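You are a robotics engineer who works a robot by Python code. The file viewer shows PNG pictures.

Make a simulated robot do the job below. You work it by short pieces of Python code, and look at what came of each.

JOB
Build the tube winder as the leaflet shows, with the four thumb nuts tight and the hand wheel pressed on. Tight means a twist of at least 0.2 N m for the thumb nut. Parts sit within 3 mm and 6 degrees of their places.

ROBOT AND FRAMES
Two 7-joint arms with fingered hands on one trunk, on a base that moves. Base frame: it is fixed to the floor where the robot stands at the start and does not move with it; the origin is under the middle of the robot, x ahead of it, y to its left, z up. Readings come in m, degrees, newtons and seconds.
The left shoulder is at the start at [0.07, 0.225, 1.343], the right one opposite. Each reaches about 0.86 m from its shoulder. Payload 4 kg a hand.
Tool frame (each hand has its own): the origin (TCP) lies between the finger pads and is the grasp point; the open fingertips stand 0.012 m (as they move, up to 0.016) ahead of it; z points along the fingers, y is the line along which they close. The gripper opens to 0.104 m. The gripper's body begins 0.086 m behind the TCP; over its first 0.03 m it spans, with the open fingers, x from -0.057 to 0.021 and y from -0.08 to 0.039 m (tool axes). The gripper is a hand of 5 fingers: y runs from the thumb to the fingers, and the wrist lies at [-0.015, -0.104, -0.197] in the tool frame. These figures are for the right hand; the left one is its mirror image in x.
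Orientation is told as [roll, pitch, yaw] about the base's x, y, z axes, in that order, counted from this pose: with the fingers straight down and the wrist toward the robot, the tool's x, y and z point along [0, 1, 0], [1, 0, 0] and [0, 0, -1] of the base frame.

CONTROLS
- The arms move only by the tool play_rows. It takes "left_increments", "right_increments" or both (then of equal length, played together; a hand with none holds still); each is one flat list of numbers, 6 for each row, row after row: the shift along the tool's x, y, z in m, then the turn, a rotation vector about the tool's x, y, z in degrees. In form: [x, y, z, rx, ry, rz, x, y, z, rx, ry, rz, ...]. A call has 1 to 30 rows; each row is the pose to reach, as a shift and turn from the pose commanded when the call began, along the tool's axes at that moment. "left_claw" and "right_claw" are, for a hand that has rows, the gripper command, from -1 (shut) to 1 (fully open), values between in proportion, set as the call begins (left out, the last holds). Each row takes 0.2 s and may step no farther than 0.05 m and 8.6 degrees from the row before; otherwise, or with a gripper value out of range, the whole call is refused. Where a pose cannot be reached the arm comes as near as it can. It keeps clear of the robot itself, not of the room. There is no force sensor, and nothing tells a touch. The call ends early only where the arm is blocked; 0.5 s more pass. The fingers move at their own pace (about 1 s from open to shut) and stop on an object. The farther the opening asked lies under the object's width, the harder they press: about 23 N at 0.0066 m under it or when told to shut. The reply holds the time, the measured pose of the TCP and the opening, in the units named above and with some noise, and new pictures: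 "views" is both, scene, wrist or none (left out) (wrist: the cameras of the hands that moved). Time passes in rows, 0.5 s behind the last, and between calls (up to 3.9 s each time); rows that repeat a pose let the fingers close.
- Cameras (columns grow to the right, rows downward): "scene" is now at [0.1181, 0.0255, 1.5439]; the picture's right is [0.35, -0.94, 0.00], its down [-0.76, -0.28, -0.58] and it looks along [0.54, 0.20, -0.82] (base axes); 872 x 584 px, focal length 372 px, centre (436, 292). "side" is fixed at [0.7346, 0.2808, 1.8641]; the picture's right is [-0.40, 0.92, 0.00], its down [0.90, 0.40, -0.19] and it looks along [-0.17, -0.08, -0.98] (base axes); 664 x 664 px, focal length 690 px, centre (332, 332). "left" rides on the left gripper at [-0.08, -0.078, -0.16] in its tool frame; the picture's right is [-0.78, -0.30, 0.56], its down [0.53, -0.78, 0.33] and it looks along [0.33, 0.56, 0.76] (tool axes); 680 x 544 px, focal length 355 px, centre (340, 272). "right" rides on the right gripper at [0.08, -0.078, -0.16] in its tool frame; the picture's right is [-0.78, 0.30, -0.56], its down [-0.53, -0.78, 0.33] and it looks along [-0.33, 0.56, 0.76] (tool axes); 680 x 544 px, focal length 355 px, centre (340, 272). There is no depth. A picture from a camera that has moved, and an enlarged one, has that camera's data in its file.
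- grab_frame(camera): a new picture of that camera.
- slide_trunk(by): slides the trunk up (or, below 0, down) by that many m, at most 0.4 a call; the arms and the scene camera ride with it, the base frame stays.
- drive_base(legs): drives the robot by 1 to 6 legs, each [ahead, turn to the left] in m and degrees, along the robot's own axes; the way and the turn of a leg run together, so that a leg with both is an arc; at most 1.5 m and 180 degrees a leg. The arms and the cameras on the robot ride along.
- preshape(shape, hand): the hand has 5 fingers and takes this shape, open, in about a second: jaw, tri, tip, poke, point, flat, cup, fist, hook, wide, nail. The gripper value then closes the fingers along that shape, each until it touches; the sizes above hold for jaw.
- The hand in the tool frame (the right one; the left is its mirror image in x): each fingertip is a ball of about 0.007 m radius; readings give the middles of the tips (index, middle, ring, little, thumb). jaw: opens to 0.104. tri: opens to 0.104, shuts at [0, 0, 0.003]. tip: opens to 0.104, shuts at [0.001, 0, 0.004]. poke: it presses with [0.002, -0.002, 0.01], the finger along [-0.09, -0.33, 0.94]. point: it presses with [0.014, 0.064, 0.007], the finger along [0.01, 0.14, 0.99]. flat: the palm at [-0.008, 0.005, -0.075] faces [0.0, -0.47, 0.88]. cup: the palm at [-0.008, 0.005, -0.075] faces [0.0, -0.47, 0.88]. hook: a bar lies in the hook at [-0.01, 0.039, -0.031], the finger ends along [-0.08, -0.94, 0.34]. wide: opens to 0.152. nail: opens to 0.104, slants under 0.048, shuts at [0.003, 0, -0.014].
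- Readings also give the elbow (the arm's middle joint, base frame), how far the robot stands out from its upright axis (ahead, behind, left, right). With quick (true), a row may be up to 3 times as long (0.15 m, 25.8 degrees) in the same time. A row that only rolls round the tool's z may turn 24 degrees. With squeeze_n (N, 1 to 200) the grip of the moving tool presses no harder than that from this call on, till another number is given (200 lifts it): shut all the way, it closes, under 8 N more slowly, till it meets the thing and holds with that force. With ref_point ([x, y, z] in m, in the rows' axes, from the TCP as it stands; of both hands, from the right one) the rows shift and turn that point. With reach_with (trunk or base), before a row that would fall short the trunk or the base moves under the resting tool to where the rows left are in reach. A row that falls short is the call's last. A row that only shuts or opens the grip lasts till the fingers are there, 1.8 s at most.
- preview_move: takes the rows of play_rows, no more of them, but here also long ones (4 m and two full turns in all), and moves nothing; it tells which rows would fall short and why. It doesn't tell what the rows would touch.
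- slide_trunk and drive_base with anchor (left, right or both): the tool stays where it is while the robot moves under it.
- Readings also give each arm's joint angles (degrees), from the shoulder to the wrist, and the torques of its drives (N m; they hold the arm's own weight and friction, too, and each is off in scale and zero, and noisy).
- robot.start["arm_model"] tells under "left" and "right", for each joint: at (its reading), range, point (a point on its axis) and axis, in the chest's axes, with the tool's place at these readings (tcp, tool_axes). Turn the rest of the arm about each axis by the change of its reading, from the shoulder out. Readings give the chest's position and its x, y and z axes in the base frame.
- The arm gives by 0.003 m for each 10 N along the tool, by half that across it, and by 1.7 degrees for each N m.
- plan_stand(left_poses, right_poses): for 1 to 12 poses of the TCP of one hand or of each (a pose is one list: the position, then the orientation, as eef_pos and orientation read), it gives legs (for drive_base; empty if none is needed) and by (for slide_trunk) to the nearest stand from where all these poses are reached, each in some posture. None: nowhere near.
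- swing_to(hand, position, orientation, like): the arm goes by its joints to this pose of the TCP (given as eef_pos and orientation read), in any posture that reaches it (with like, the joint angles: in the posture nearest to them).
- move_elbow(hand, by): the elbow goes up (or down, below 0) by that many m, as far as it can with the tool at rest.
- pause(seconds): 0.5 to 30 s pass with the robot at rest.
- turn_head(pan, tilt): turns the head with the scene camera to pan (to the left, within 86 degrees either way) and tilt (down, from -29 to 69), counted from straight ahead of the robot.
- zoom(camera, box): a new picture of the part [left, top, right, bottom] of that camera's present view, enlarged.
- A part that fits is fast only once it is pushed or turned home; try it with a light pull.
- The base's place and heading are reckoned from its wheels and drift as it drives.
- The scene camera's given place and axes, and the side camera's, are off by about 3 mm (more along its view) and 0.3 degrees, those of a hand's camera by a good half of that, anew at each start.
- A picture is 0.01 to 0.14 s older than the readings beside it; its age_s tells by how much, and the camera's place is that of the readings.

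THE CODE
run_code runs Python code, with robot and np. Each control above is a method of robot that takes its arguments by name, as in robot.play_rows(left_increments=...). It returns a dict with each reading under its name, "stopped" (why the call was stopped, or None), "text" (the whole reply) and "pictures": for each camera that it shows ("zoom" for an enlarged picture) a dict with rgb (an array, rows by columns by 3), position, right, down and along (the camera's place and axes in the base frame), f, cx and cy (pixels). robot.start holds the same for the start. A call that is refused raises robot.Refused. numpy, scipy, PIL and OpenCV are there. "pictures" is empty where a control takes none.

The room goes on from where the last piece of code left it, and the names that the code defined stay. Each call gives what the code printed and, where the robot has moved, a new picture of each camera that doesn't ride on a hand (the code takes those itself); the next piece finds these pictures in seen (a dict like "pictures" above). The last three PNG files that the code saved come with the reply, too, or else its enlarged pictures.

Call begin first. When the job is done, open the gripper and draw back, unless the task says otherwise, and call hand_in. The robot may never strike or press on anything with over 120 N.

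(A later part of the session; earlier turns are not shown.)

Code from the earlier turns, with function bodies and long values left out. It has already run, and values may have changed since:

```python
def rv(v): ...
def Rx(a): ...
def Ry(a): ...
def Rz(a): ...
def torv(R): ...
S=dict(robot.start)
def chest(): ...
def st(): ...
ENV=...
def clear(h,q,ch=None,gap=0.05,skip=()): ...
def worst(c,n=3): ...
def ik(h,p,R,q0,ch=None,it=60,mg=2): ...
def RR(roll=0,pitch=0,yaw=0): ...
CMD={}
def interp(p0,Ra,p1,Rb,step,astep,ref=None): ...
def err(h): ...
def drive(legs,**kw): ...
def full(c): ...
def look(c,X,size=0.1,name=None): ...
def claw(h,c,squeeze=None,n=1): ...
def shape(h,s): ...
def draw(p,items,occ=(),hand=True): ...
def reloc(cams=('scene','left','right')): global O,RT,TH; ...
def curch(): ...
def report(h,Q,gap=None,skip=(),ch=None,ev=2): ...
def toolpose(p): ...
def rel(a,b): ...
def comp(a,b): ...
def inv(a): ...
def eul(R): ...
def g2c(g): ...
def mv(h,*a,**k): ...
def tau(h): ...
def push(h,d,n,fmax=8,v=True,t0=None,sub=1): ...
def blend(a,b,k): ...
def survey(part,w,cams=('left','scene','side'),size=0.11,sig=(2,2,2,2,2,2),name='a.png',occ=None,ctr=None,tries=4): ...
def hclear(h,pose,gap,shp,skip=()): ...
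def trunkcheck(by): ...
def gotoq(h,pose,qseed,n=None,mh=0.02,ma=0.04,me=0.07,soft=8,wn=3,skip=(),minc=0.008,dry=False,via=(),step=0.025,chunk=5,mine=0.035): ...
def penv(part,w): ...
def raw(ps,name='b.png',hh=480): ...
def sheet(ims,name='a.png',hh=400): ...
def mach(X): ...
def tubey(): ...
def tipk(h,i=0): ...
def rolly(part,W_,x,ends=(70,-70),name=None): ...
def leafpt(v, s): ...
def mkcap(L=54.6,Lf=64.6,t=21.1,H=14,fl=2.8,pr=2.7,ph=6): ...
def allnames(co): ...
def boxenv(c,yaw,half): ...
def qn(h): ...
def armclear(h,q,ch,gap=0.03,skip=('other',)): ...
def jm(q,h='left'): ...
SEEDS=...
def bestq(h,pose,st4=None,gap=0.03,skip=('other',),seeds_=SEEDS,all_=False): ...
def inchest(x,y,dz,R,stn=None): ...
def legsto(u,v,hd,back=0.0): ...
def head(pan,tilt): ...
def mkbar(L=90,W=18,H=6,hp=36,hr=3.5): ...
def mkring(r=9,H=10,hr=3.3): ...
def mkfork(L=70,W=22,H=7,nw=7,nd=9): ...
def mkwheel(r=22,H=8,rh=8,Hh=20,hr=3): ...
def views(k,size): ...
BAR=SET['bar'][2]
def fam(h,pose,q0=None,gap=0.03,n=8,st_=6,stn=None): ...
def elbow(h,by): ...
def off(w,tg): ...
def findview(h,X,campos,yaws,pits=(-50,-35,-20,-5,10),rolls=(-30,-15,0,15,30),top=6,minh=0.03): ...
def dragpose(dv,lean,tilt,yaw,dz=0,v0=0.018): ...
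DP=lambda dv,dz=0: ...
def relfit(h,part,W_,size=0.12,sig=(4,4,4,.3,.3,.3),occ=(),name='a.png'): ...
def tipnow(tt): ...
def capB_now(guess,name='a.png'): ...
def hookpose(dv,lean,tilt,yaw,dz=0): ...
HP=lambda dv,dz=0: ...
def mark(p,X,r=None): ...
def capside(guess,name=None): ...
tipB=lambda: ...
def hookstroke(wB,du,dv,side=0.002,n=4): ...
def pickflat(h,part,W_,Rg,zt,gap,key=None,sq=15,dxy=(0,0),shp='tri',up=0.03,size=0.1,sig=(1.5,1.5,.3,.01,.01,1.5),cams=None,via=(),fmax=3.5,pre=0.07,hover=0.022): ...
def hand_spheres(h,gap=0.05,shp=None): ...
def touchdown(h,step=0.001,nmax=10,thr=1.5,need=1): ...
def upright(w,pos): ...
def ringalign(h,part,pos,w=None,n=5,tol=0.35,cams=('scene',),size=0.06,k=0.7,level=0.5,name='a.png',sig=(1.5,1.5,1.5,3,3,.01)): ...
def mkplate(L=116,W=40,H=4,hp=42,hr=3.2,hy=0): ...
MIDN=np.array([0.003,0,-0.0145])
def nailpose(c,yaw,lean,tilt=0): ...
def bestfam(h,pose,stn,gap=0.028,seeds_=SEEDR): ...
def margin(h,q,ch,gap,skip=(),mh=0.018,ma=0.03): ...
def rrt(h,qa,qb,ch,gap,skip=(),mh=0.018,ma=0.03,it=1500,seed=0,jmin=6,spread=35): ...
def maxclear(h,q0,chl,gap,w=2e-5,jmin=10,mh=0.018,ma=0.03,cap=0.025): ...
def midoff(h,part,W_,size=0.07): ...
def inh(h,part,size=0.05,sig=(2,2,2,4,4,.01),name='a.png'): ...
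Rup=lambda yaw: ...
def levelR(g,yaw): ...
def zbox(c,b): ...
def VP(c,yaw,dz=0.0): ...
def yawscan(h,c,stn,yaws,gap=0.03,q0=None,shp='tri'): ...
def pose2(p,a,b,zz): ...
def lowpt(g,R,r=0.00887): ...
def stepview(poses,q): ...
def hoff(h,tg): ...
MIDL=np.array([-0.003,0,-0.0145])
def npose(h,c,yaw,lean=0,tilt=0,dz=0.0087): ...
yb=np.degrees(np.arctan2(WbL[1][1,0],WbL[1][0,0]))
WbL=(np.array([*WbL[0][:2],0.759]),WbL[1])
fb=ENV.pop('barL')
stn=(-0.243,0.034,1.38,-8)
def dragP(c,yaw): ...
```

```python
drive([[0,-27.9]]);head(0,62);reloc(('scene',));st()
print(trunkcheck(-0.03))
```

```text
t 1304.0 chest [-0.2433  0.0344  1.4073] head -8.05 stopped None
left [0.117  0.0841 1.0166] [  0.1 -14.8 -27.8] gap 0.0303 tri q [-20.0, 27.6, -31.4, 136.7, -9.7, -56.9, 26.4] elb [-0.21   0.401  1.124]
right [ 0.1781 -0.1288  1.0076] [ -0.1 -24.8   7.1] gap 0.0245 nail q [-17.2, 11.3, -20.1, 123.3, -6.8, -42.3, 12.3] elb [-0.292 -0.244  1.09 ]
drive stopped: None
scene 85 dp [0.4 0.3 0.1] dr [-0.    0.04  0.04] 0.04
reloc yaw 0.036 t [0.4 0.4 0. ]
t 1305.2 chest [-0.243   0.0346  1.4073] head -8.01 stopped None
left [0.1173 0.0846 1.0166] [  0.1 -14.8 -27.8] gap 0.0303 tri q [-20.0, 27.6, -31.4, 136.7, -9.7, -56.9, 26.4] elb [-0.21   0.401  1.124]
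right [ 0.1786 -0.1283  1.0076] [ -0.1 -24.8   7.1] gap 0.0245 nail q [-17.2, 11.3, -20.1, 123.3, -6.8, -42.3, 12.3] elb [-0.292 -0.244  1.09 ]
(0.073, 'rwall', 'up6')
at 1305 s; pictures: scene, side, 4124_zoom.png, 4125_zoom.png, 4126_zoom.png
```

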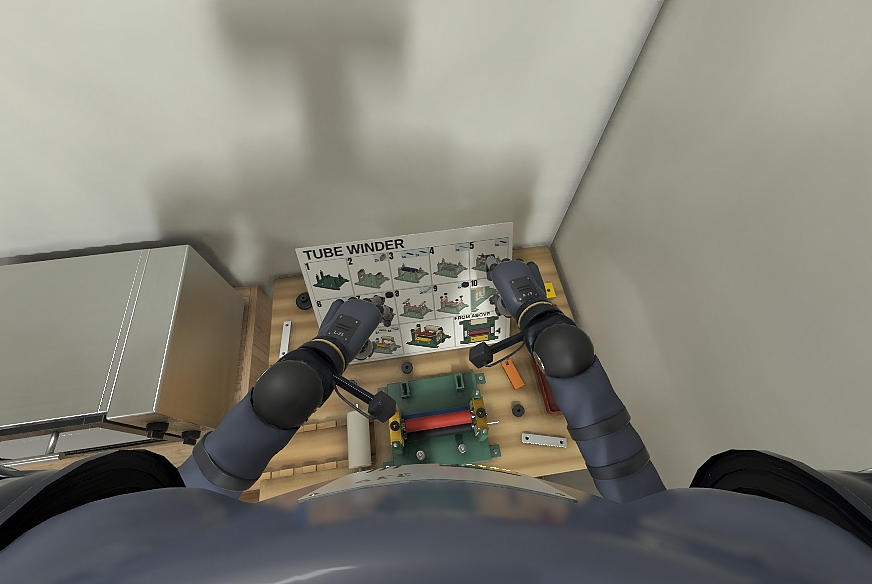

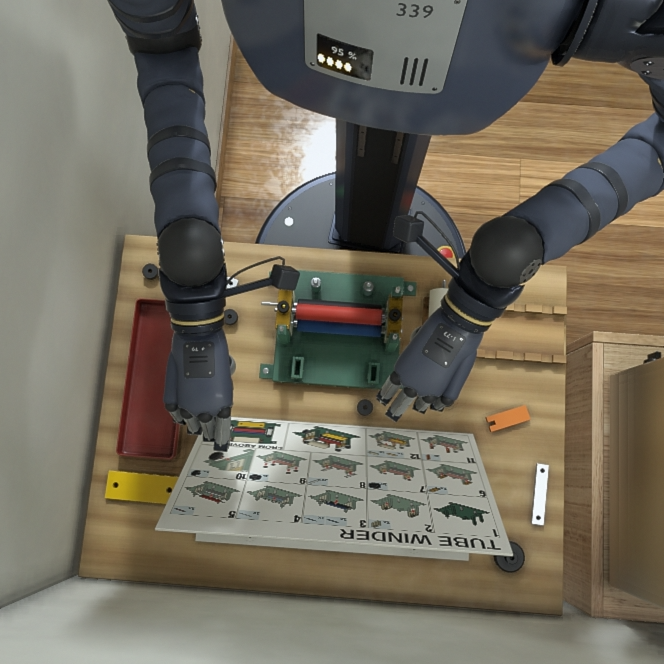

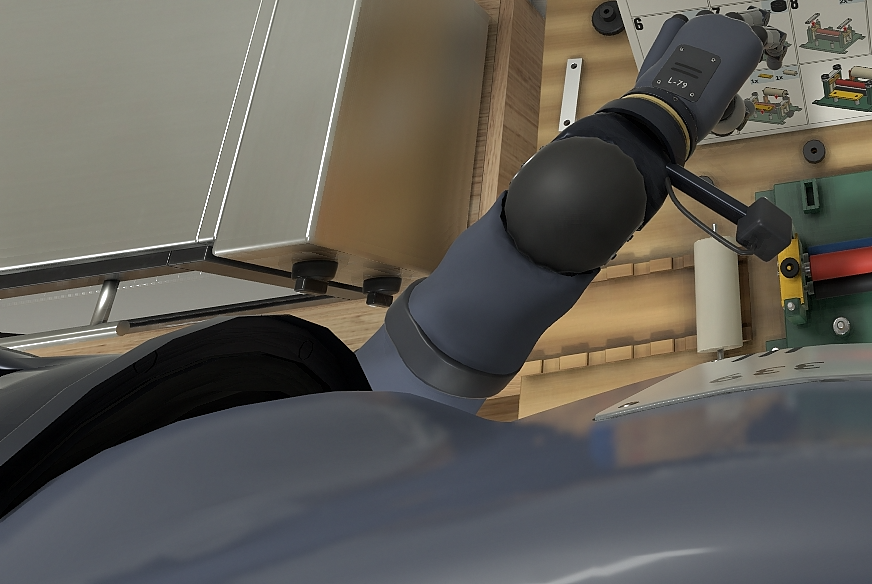

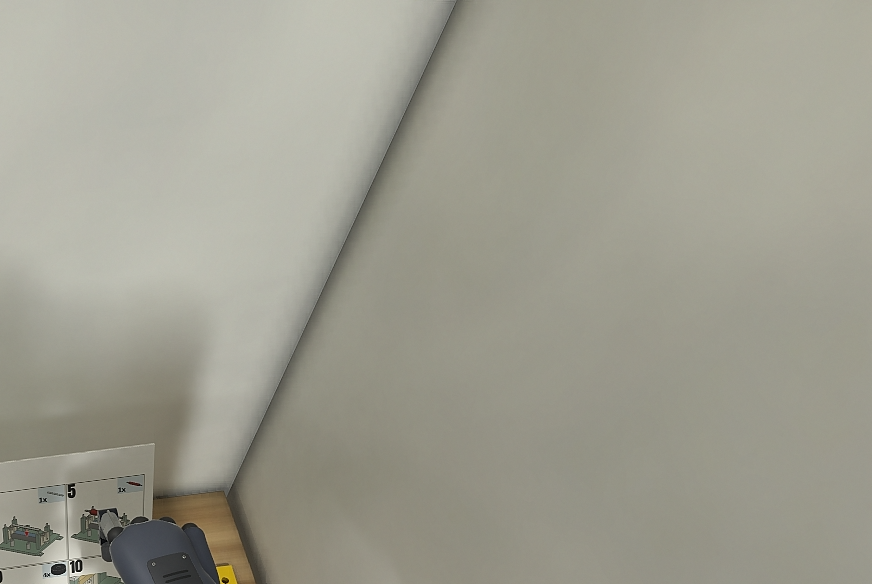

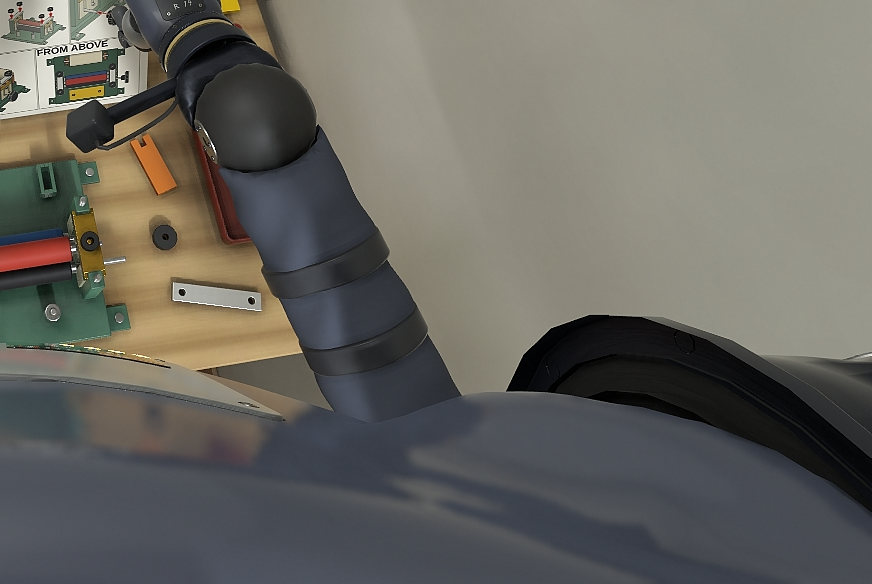

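```python
shape('left','tip');claw('left',g2c(0.0572),n=3);print(S['left_finger_gap'],S['left_fingertips'])
WbL=survey(BAR,WbL,cams=('scene','side'),size=0.13,sig=(3,3,.3,.01,.01,3),name=None);WbL=(np.array([*WbL[0][:2],0.759]),WbL[1]);yb=eul(WbL[1])[2];ENV['barL']=penv(BAR,WbL)
PD0=dragP(WbL[0],yb);PH=(PD0[0]+[0,0,0.03],PD0[1]);b=bestfam('left',PH,curch(),0.058,seeds_=SEEDS);print(b)
Q1=gotoq('left',PH,b[1],dry=True);report('left',Q1)
q=Q1[-1];ch=chest();PD1=dragP((0.198,0.284),48)
for a,b_ in ((PH,PD0),(PD0,PD1)):
    for pp,RR_ in interp(*a,*b_,0.02,8):q,e=ik('left',pp,RR_,q,ch);print('   mn',q.round(),worst(clear('left',q,ch,0.058,('barL','table')),2))
```

```text
0.0588 [[-0.0002, 0.0364, 0.0038], [0.0087, -0.0037, -0.0483], [0.0256, -0.0064, -0.0559], [0.0359, -0.0077, -0.0625], [-0.0002, -0.0352, 0.0031]]
gfit [237.  332.  759.1] [-0.   -0.   -3.71] scores [0.72, 0.72, 0.72, 0.72] final 0.71
(61, [-10, 18, 5, 84, 21, -39, -3], (0.046, 'oven', 'fore5'))
planq left n 11 cost 79 ik 0.0 [(0.02, 'leaf', 'hand26'), (0.027, 'barL', 'hand26')] qend [-10  19   4  84  21 -39  -2] want [-10  18   5  84  21 -39  -3]
0 [0.117 0.085 1.017] [  0. -15. -28.] plan elb [-0.21  0.4   1.12] | mn [-20  28 -31 137 -10 -57  26] [-0.21  0.4   1.12] [(0.1, 'other', 'hand3'), (0.126, 'leaf', 'hand26')] -0.08
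2 [0.264 0.225 1.05 ] [ 23. -16. -11.] plan elb [-0.12  0.38  1.11] | mn [ -4  26 -20 127 -19 -73  23] [-0.12  0.38  1.11] [(0.021, 'leaf', 'hand26'), (0.08, 'gus', 'hand24')] -0.05
4 [0.288 0.323 1.031] [25. -3.  6.] plan elb [-0.08  0.38  1.11] | mn [  5  26 -11 115 -12 -88  20] [-0.08  0.38  1.11] [(0.077, 'back', 'hand22'), (0.081, 'leaf', 'hand11')] -0.01
6 [0.268 0.332 0.968] [14. 14.  6.] plan elb [-0.07  0.37  1.11] | mn [  6  25  -4 104   7 -89  15] [-0.07  0.38  1.11] [(0.063, 'oven', 'hand43'), (0.068, 'leaf', 'hand11')] 0.04
8 [0.26  0.308 0.907] [-2. 15. -2.] plan elb [-0.1   0.37  1.1 ] | mn [  2  23   2  95  22 -75   7] [-0.1   0.37  1.1 ] [(0.061, 'leaf', 'hand11'), (0.07, 'oven', 'hand13')] 0.07
10 [0.254 0.311 0.842] [-5.  5. -4.] plan elb [-0.14  0.36  1.1 ] | mn [ -6  20   4  88  25 -51   0] [-0.14  0.36  1.1 ] [(0.058, 'oven', 'hand7'), (0.058, 'wheel', 'hand26')] 0.1
11 [0.237 0.332 0.805] [ 0.  0. -4.] plan elb [-0.16  0.36  1.1 ] | mn [-10  19   4  84  21 -39  -2] [-0.16  0.36  1.1 ] [(0.027, 'barL', 'hand26'), (0.036, 'table', 'hand26')] 0.11
   mn [ -9.  18.   4.  81.  22. -36.  -4.] [(0.044, 'oven', 'fore5'), (0.046, 'wheel', 'hand26')]
   mn [ -8.  18.   3.  77.  22. -34.  -5.] [(0.043, 'oven', 'fore5'), (0.043, 'wheel', 'hand27')]
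   mn [ -9.  11.   8.  79.  11. -35.   2.] [(0.046, 'wheel', 'hand27'), (0.054, 'oven', 'hand13')]
   mn [ -9.   4.  13.  81.   1. -37.   8.] [(0.05, 'wheel', 'hand27'), (0.051, 'orangeL', 'hand17')]
   mn [ -8.  -3.  18.  82.  -8. -37.  13.] [(0.044, 'orangeL', 'hand17'), (0.054, 'leaf', 'hand3')]
   mn [ -7.  -9.  23.  83. -18. -37.  19.] [(0.037, 'orangeL', 'hand17'), (0.047, 'leaf', 'hand3')]
   mn [ -5. -15.  27.  83. -28. -37.  26.] [(0.031, 'orangeL', 'hand20'), (0.039, 'leaf', 'hand3')]
   mn [ -3. -21.  32.  83. -38. -37.  33.] [(0.025, 'orangeL', 'hand20'), (0.029, 'leaf', 'hand17')]
   mn [ -3. -21.  28.  82. -46. -41.  48.] [(0.018, 'leaf', 'hand17'), (0.021, 'orangeL', 'hand19')]
at 1308 s; pictures: scene, side, 4134_zoom.png, 4136_zoom.png, 4138_zoom.png
```

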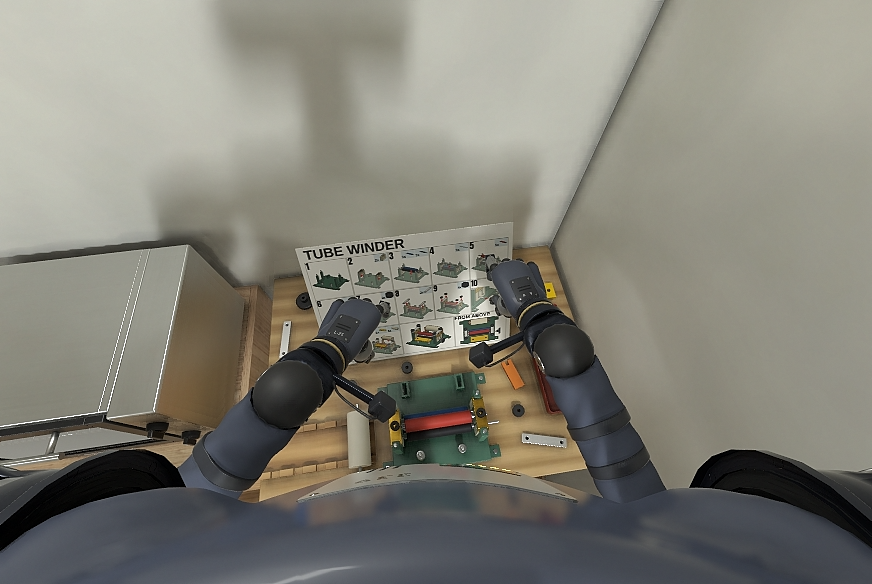

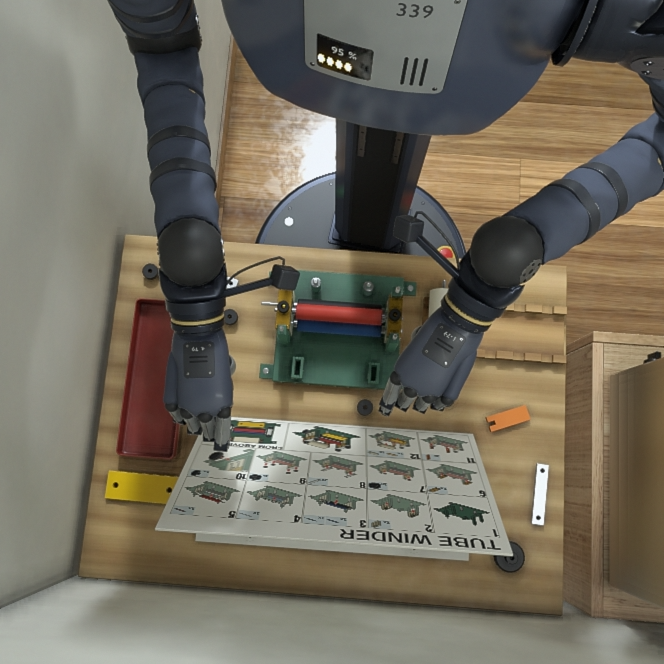

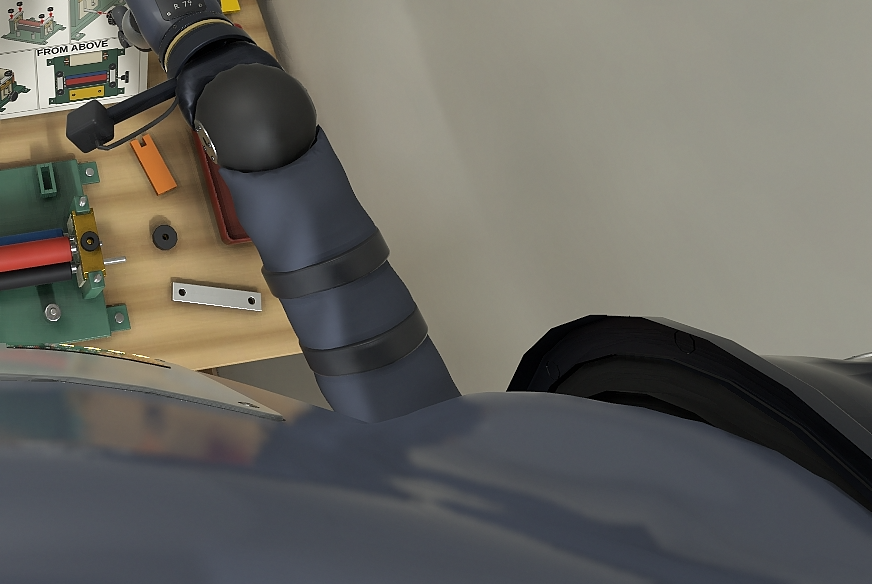

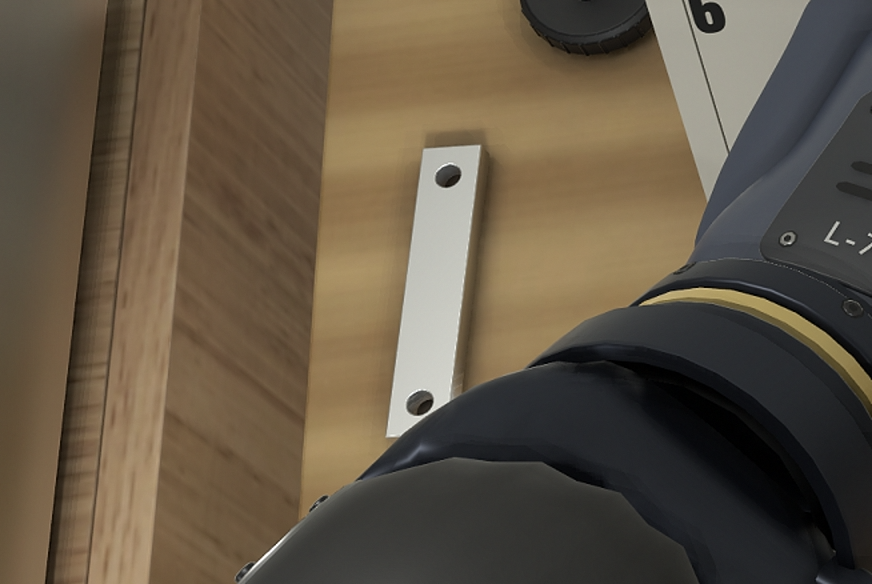

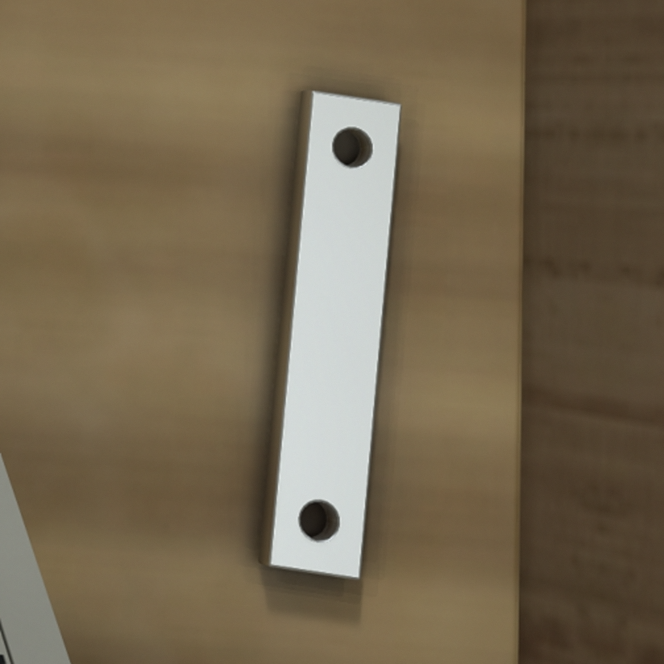

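```python
mv('left',np.array([0.15,0.29,0.96]),RR(5,-10,0),step=0.03)
print(armclear('left',qn('left'),chest()))
mv('left',PH[0]+[-0.01,-0.01,0.04],PH[1],step=0.03,minc=0.015)
print(armclear('left',qn('left'),chest()))
```

```text
left [0.1492 0.2908 0.961 ] [ 5.  -9.9 -0.1] err [-1.6  1.7  2. ] [ 0.    0.1  -0.16] gap 0.0588 q [-34  33  -5 129 -10 -52  42] [(0.086, 'leaf', 'hand26'), (0.1, 'oven', 'hand45')]
(0.088, 'torso', 'up3')
left [0.2269 0.3217 0.8447] [ 0.  -0.  -3.7] err [-0.3 -1.  -0. ] [ 0.1  -0.01 -0.05] gap 0.0588 q [-11  39 -16  95  14 -39  32] [(0.056, 'oven', 'hand7'), (0.068, 'barL', 'hand26')]
(0.062, 'oven', 'fore4')
at 1312 s; pictures: scene, side
```

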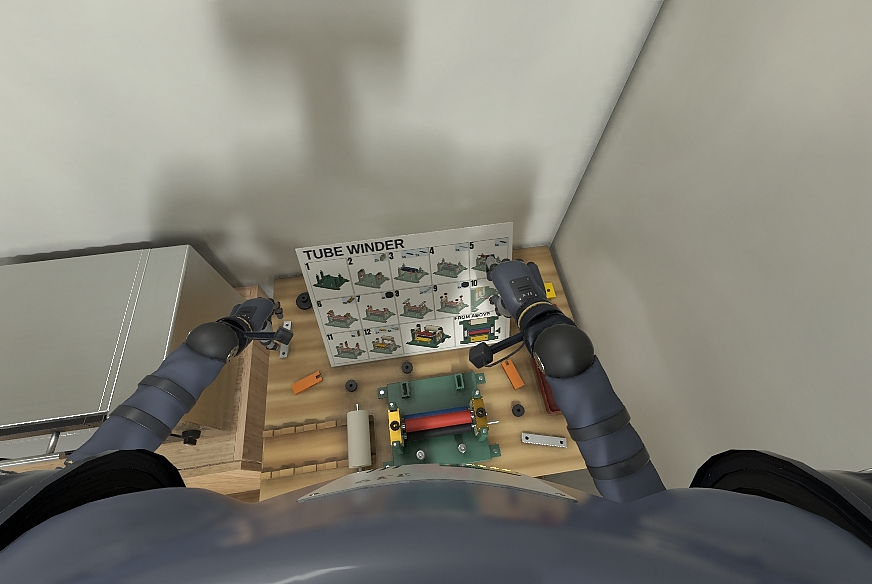

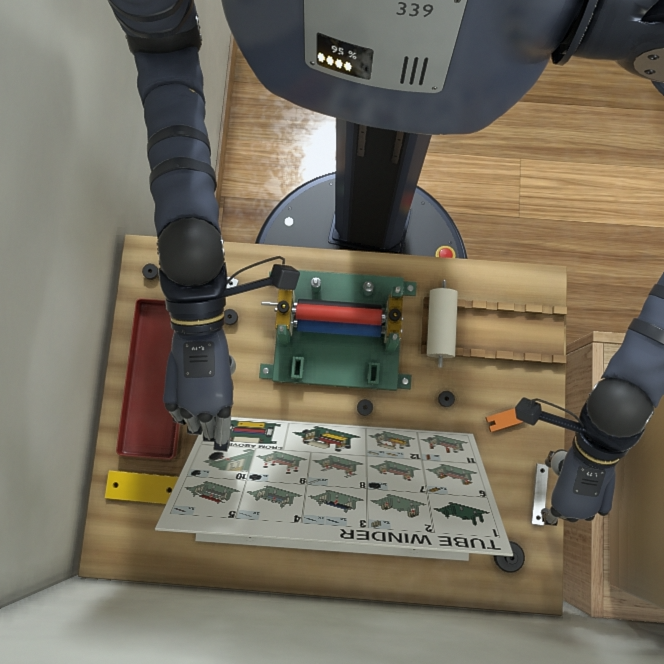

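```python
elbow('left',-0.025)
fam('left',PD0,n=2,gap=0.058)
fb=ENV.pop('barL')
mv('left',PD0[0]+[0,0,0.012],PD0[1],step=0.015)
def tipsworld(h,tp):return tp[0]+np.array(S[h+'_fingertips'])@tp[1].T
tp=relfit('left',BAR,WbL,size=0.13,sig=(4,4,0.5,0.01,0.01,1));T_=tipsworld('left',tp);print(((T_[[0,4]]-WbL[0])@WbL[1]*1000).round(1))
```

```text
elbow None [-13.  31.  -7.  95.  17. -42.  19.] (0.063, 'oven', 'fore4') (array([0.1, 1. , 0.3]), array([ 0.07,  0.1 , -0.04]))
-1 [-7, 30, -15, 77, 17, -29, 20] elb [-0.133  0.411  1.12 ] (0.028, 'oven', 'fore4')
0 [-7, 28, -12, 77, 18, -29, 15] elb [-0.138  0.402  1.115] (0.03, 'oven', 'fore4')
1 [-8, 26, -8, 77, 20, -30, 11] elb [-0.142  0.392  1.11 ] (0.033, 'oven', 'fore4')
left [0.2371 0.332  0.7866] [ 0.  -0.  -3.7] err [ 0.5 -0.  -0.3] [ 0.2  -0.01 -0.05] gap 0.0588 q [ -8  29 -11  80  18 -32  16] [(0.019, 'table', 'hand26'), (0.034, 'oven', 'fore4')]
gfit [238.2 332.5 759.1] [-0.   -0.   -3.98] scores [0.7, 0.7, 0.7, 0.7, 0.7, 0.69] final 0.67
true-cmd [ 0.2 -0.9  1.3]
[[ 36.7  -1.1  25.2]
 [-34.9  -1.1  25.8]]
at 1314 s; pictures: scene, side, a.png
```

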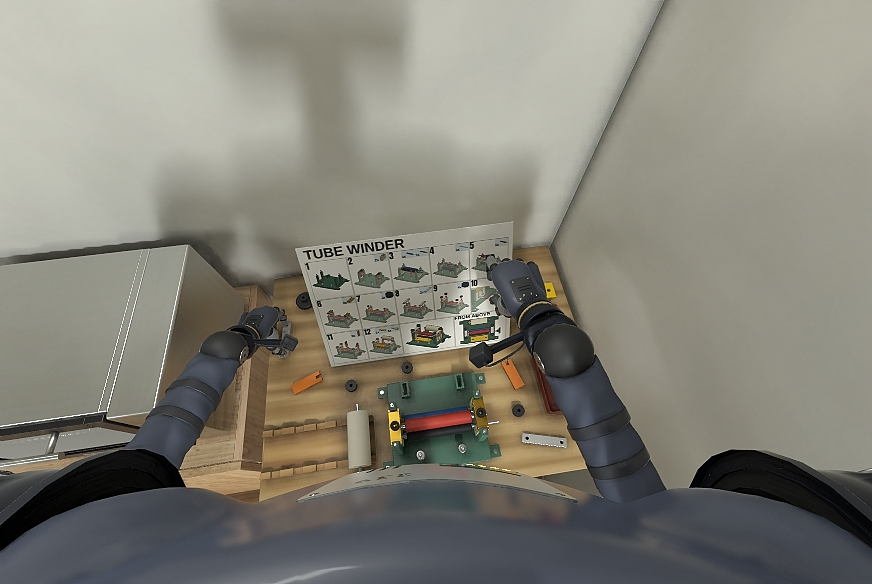

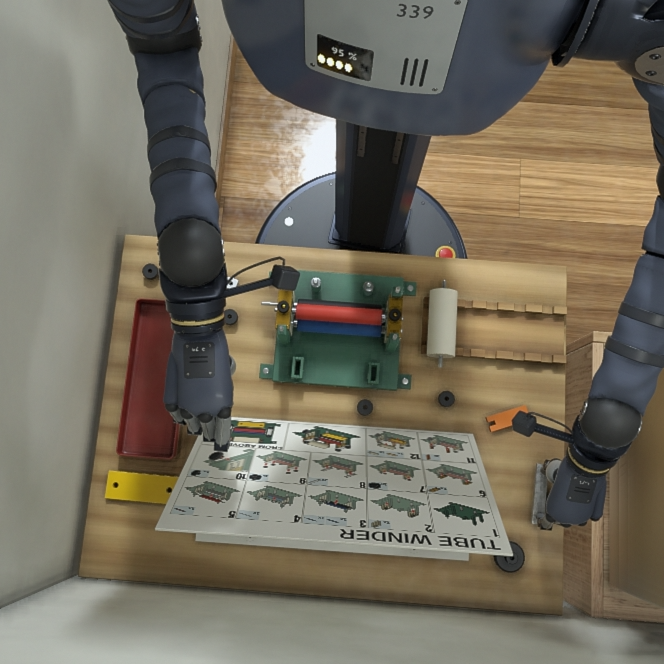

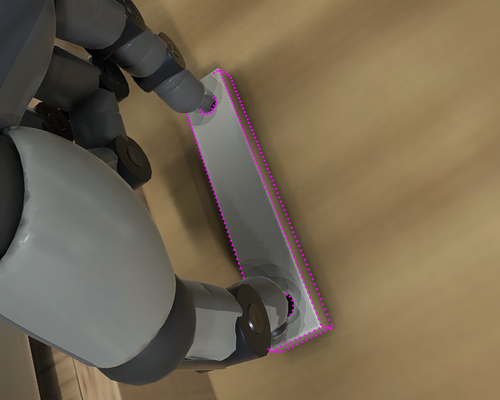

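```python
mv('left',d=[-0.0007,0.0011,-0.007],step=0.005,free=False,check=False,v=False)
ok=push('left',[0,0,-0.009],6,fmax=4.5);print(ok,S['left_fingertips'])
tp=relfit('left',BAR,WbL,size=0.13,sig=(4,4,0.5,0.01,0.01,1));T_=tipsworld('left',tp);print(((T_[[0,4]]-WbL[0])@WbL[1]*1000).round(1))
```

```text
1.5 [-0.0, 0.0, 0.0] [1.3, 0.6, 2.9]
3.0 [-1.3, -0.2, 3.7] [1.1, 0.1, 4.3]
4.5 [-3.8, 1.5, 7.5] [2.2, -1.1, 3.6]
contact at (np.float64(4.5), [-3.8, 1.5, 7.5], [2.2, -1.1, 3.6])
False [[0.0001, 0.0362, 0.0041], [0.0087, -0.0037, -0.0483], [0.0256, -0.0064, -0.0559], [0.0359, -0.0077, -0.0625], [0.0008, -0.0376, 0.0033]]
gfit [237.6 332.8 759. ] [-0.   -0.   -4.72] scores [0.72, 0.72, 0.71, 0.71, 0.71, 0.7] final 0.71
true-cmd [ 1.3 -3.1  5.8]
[[ 37.   -1.9  17.7]
 [-36.8  -1.1  18.7]]
at 1317 s; pictures: scene, side, a.png
```

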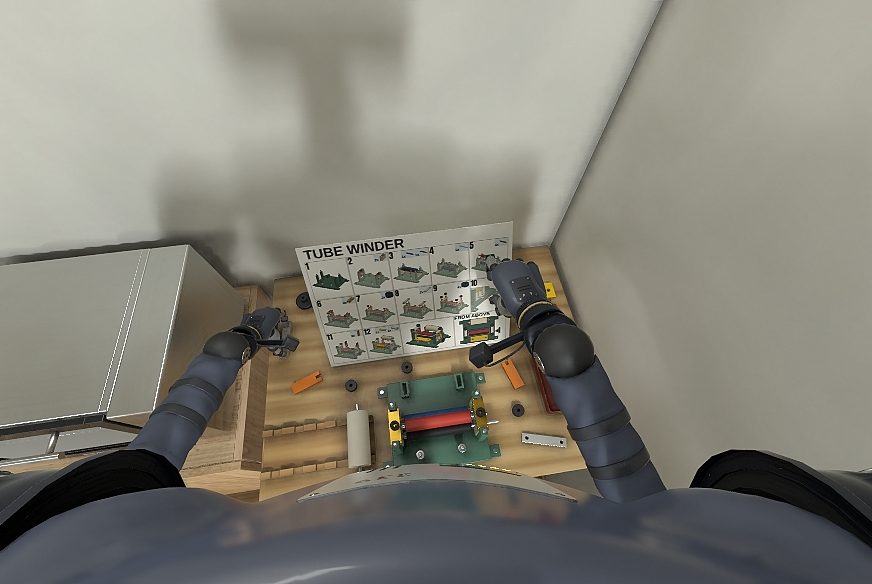

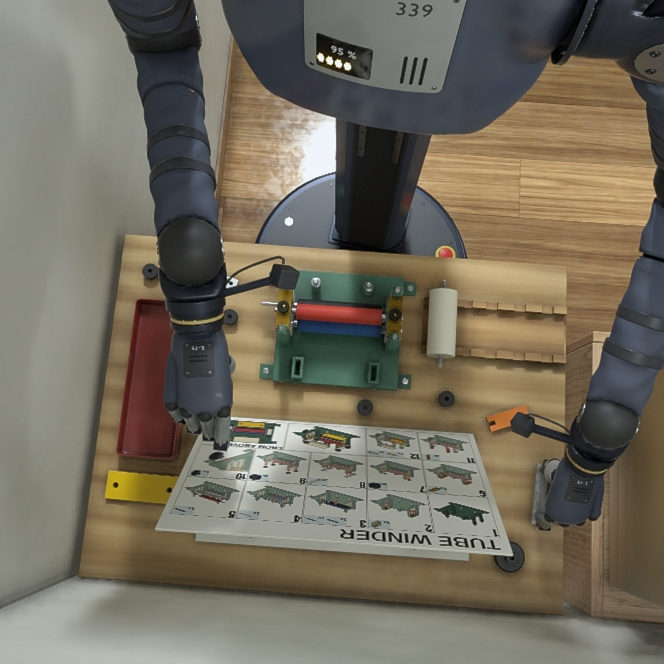

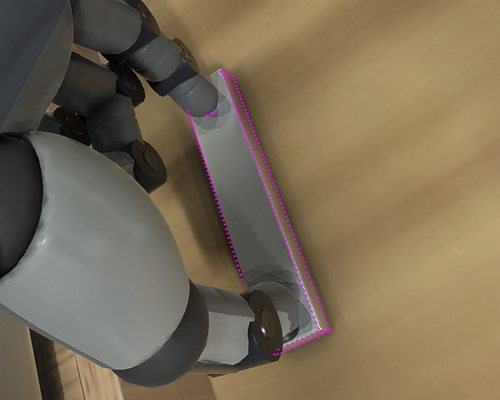

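```python
D0=CMD['left'];B0=WbL;gD=rel(D0,B0)
DE=(np.array([0.198,0.284,D0[0][2]+0.0005])+[-0.0007,0.0011,0],RR(0,0,48))
def dragto(t):
    P_=blend(D0,DE,t);mv('left',*P_,step=0.005,astep=3,free=False,check=False,v=False)
    w=survey(BAR,comp(CMD['left'],gD),cams=('left',),size=0.14,sig=(5,5,.3,.01,.01,6),occ=[],name=None);ex=comp(CMD['left'],gD)
    print(round(t,2),'bar-expected',((w[0]-ex[0])*1000).round(1),torv(w[1]@ex[1].T).round(1),'err',err('left')[0],qn('left').round(),armclear('left',qn('left'),chest()));return w
w=dragto(0.15);sheet([draw(survey.pics[0],[(BAR,w)])],'a.png',hh=600)
```

```text
gfit [235.6 330.7 759.2] [-0.01 -0.   -2.85] scores [0.58, 0.58, 0.58, 0.58] final 0.54
0.15 bar-expected [4.3 5.8 0.1] [-0.   0.  -6.9] err [ 2.9 -1.4  4.5] [ -9.  21.  -5.  80.   8. -34.  22.] (0.053, 'oven', 'fore4')
at 1318 s; pictures: scene, side, a.png
```

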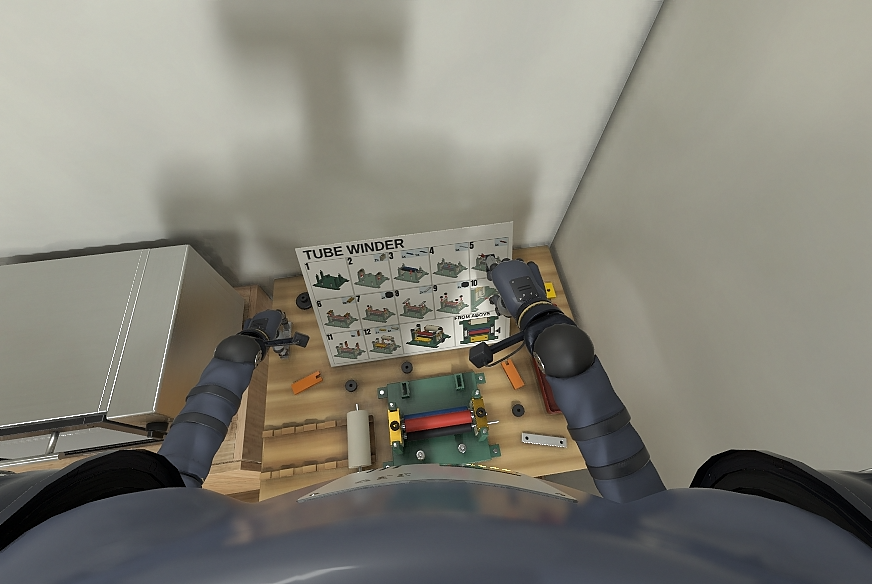

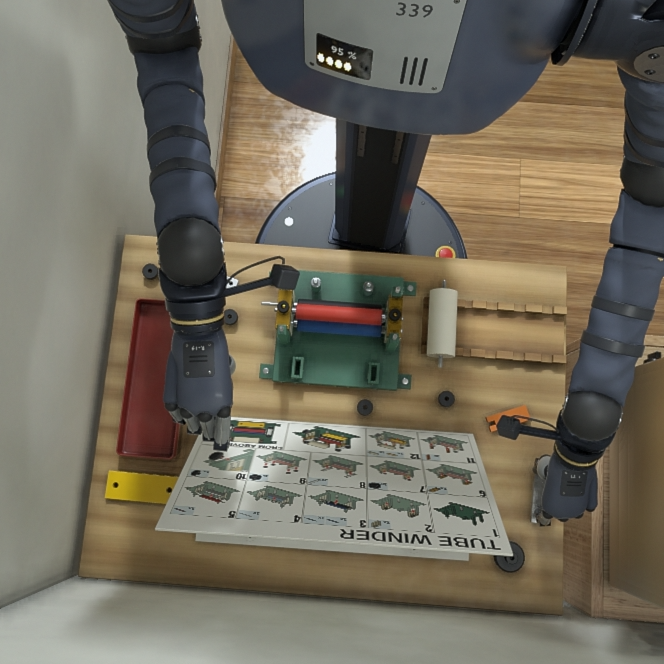

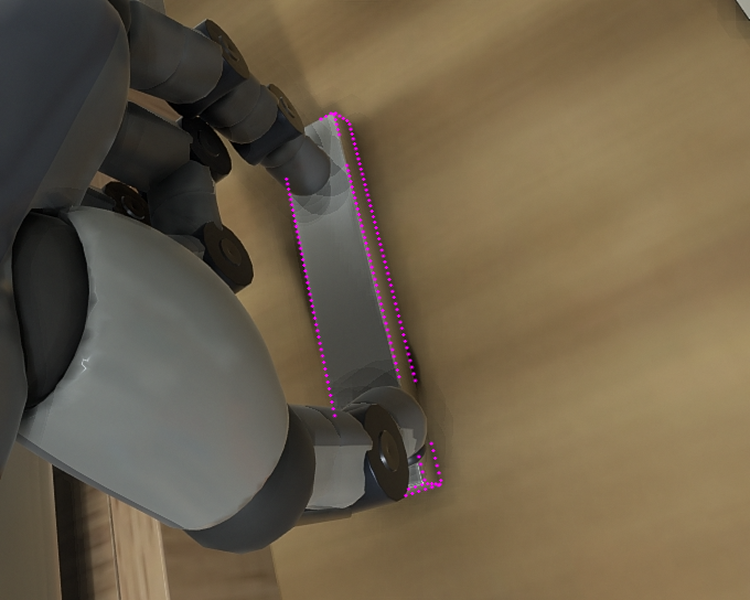

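```python
print(S['left_fingertips']);tp=toolpose(full('left'));T_=tipsworld('left',tp);print(((T_[[0,4]]-w[0])@w[1]*1000).round(1))
raw([look('left',T_[0]-[0,0,0.008],0.04),look('left',T_[4]-[0,0,0.008],0.04),look('scene',T_[4]-[0,0,0.008],0.06),look('side',T_[4]-[0,0,0.008],0.06)],'b.png',hh=380)
```

```text
[[0.0006, 0.0341, 0.0041], [0.0091, -0.0043, -0.0512], [0.024, -0.0069, -0.059], [0.0374, -0.0072, -0.0649], [0.0012, -0.0321, 0.0021]]
[[ 32.   -0.4  16. ]
 [-33.8  -7.9  17.7]]
at 1318 s; pictures: b.png
```

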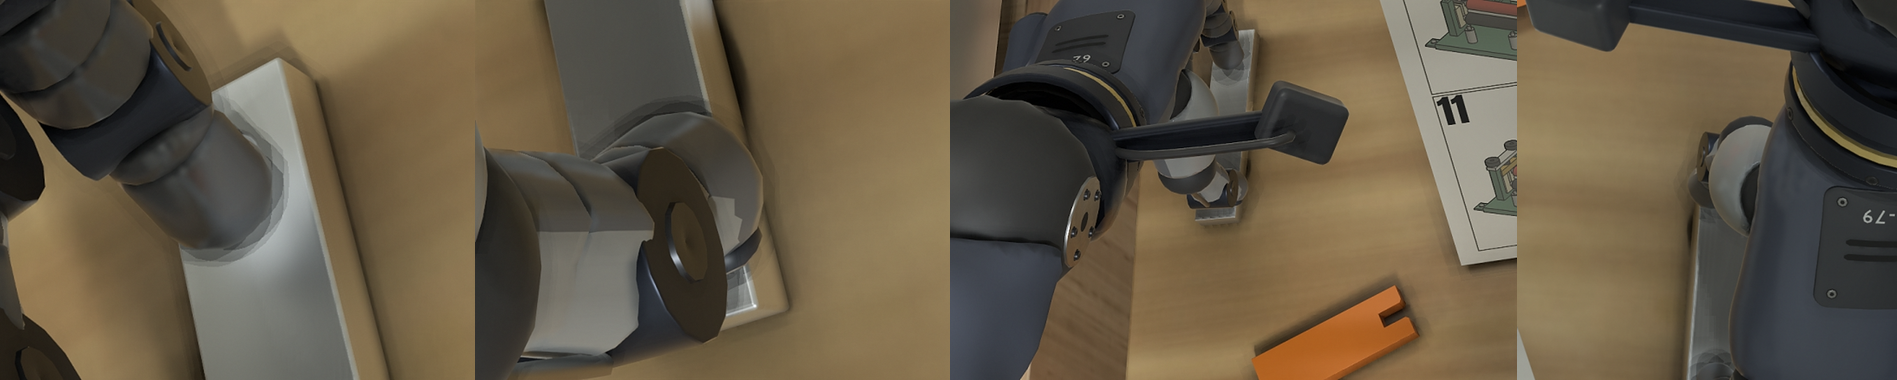

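```python
mv('left',d=[0,0,0.02],step=0.008,free=False,check=False,v=False)
WbL=survey(BAR,(np.array([*w[0][:2],0.759]),w[1]),cams=('left','side'),size=0.13,sig=(3,3,.3,.01,.01,3),name=None,occ=[]);WbL=(np.array([*WbL[0][:2],0.759]),WbL[1]);yb=eul(WbL[1])[2]
shape('left','tri');claw('left',1,n=3);print(S['left_finger_gap'],S['left_fingertips'])
PD0=(WbL[0]+[0,0,0.014],RR(0,0,yb));print(worst(hclear('left',PD0,0.104,'tri',('table','other')),3))
mv('left',PD0[0]+[0,0,0.014],PD0[1],step=0.01)
tp=relfit('left',BAR,WbL,size=0.15,sig=(4,4,0.5,0.01,0.01,1));T_=tipsworld('left',tp);print(((T_[[0,1,4]]-WbL[0])@WbL[1]*1000).round(1))
```

```text
gfit [233.9 331.6 759.3] [-0.01 -0.   -3.48] scores [0.65, 0.65, 0.65, 0.65] final 0.64
0.0976 [[-0.0095, 0.0571, 0.0047], [0.0089, 0.0586, 0.0037], [0.0242, -0.0082, -0.0544], [0.0361, -0.0079, -0.0618], [0.0002, -0.0603, 0.002]]
[(0.0224, 'wheel', 26), (0.0452, 'oven', 0), (0.0497, 'orangeL', 19)]
left [0.2338 0.3316 0.7872] [-0.   0.  -3.5] err [-0.6  0.2  0.8] [-0.1   0.01 -0.08] gap 0.0976 q [ -9  28 -10  80  18 -32  16] [(0.02, 'table', 'hand26'), (0.028, 'wheel', 'hand26')]
gfit [234.7 330.9 759.2] [-0.01 -0.   -3.29] scores [0.73, 0.73, 0.73, 0.73, 0.73, 0.73] final 0.69
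true-cmd [0.7 0.4 1. ]
[[ 57.7  -8.9  24.5]
 [ 59.2   9.5  25.5]
 [-59.7   0.7  27.1]]
at 1322 s; pictures: scene, side, a.png
```

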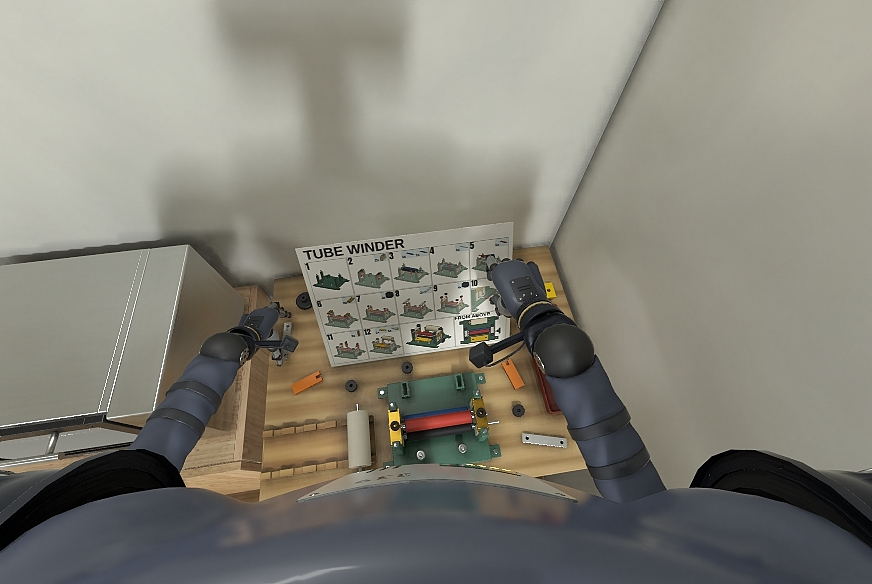

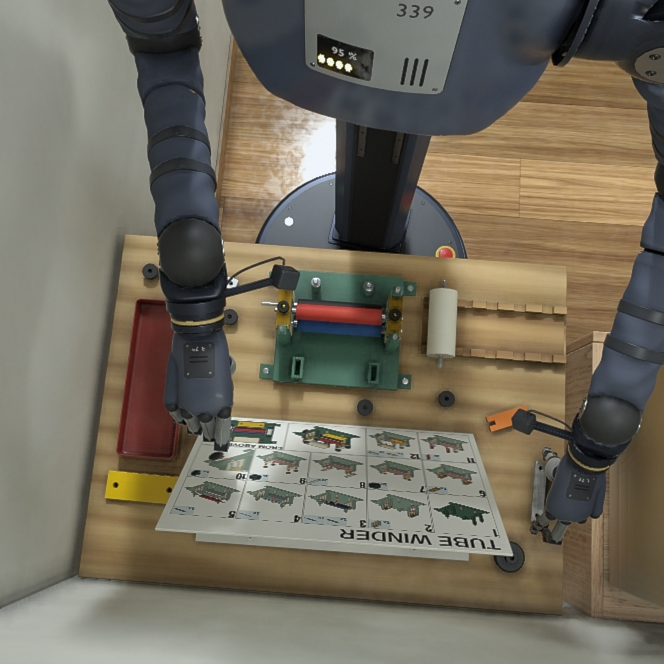

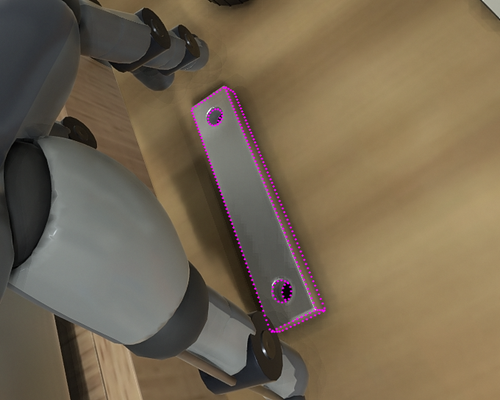

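```python
Rl=CMD['left'][1]@Rx(0);Rl=rv(-1.0*(Rz(yb)@[0,1,0]))@CMD['left'][1]
print('thumb/index z',(Rl@np.array(S['left_fingertips'][4]))[2],(Rl@np.array(S['left_fingertips'][0]))[2])
mv('left',CMD['left'][0]+[0.0003,-0.0004,-0.011],Rl,step=0.005,free=False,check=False,v=False)
ok=push('left',[0,0,-0.009],6,fmax=3.5);print(ok)
tp=relfit('left',BAR,WbL,size=0.15,sig=(4,4,0.5,0.01,0.01,1));T_=tipsworld('left',tp);print(((T_[[0,1,4]]-WbL[0])@WbL[1]*1000).round(1))
```

```text
thumb/index z -0.0030521316226351488 -0.0036994969272278683
1.5 [-0.0, 0.0, 0.0] [1.6, -0.5, -1.1]
3.0 [-0.3, 1.6, 1.5] [2.3, -0.9, 0.2]
4.5 [1.4, 1.7, -0.4] [1.8, -0.8, -0.3]
6.0 [3.1, 1.9, -1.6] [0.9, -0.4, -0.7]
7.5 [-0.8, 2.5, 4.0] [1.2, -0.4, 0.5]
contact at (np.float64(7.5), [-0.8, 2.5, 4.0], [1.2, -0.4, 0.5])
False
gfit [233.6 329.5 759.2] [-0.01 -0.01 -3.28] scores [0.72, 0.71, 0.71, 0.71, 0.71, 0.71] final 0.68
true-cmd [0.9 0.4 2.5]
[[ 58.3  -9.3   8.7]
 [ 59.8   9.1   9.8]
 [-59.1   0.2   8.8]]
at 1328 s; pictures: scene, side, a.png
```

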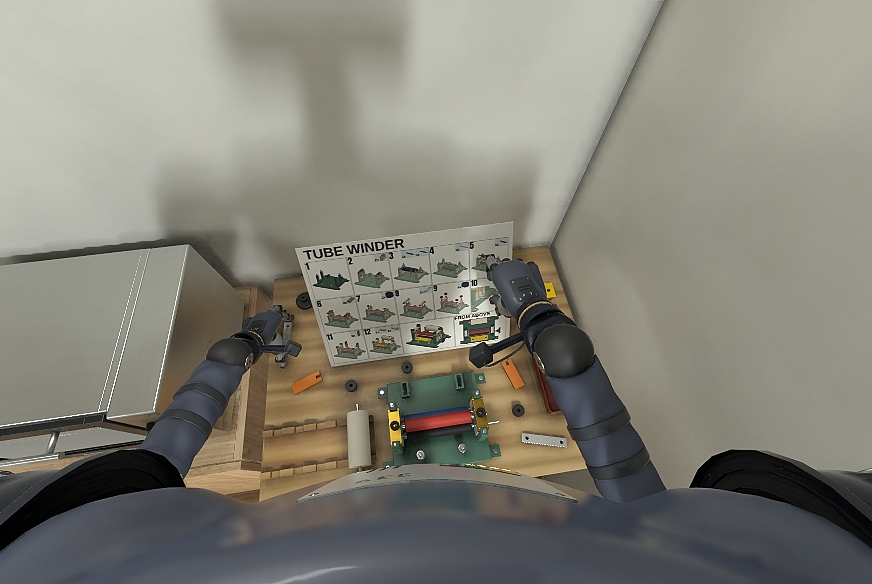

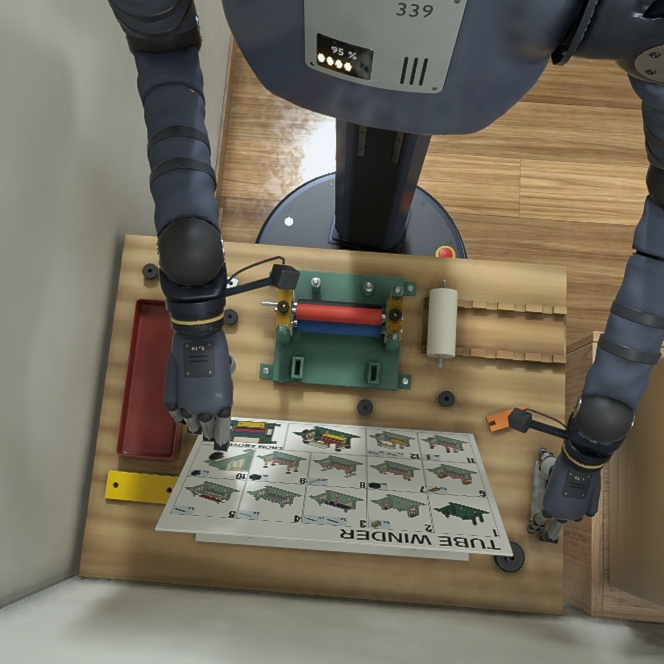

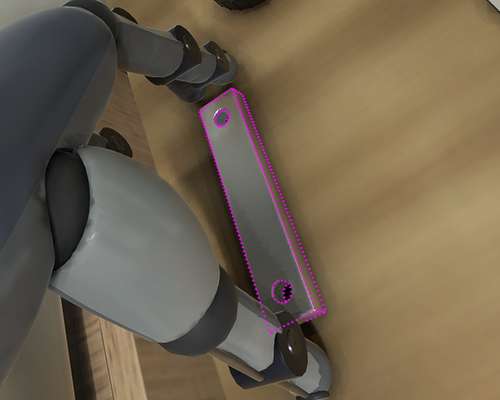

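```python
mv('left',d=[0,0,0.0008],free=False,check=False,v=False)
print('gap',claw('left',-1,squeeze=4,n=4),S['left_fingertips'],err('left')[0])
mv('left',d=[0,0,0.001],free=False,check=False,v=False)
WbL=survey(BAR,WbL,cams=('left',),size=0.14,sig=(3,3,.3,.01,.01,3),name=None,occ=[])
D0=CMD['left'];gD=rel(D0,WbL);yb=eul(WbL[1])[2]
DE=comp((np.array([0.200,0.286,WbL[0][2]]),Rz(46)),inv(gD))
w=dragto(0.15);sheet([draw(survey.pics[0],[(BAR,w)])],'a.png',hh=600)
```

```text
gap 0.0917 [[-0.0082, 0.0535, 0.0052], [0.0093, 0.0513, 0.0041], [0.0253, -0.0068, -0.0558], [0.0361, -0.0079, -0.0618], [0.0003, -0.0539, 0.0028]] [ 0.9 -0.1  0.5]
gfit [234.9 329.9 759. ] [-0.01 -0.   -3.1 ] scores [0.71, 0.71, 0.7, 0.7] final 0.68
gfit [228.8 323.3 758.8] [-0.01 -0.    3.69] scores [0.69, 0.69, 0.69, 0.68] final 0.66
0.15 bar-expected [-1.  -0.  -0.2] [-0.   0.  -0.6] err [ 1.4 -0.9  0.7] [-10.  20.  -4.  79.   8. -32.  20.] (0.055, 'oven', 'fore4')
at 1331 s; pictures: scene, side, a.png
```

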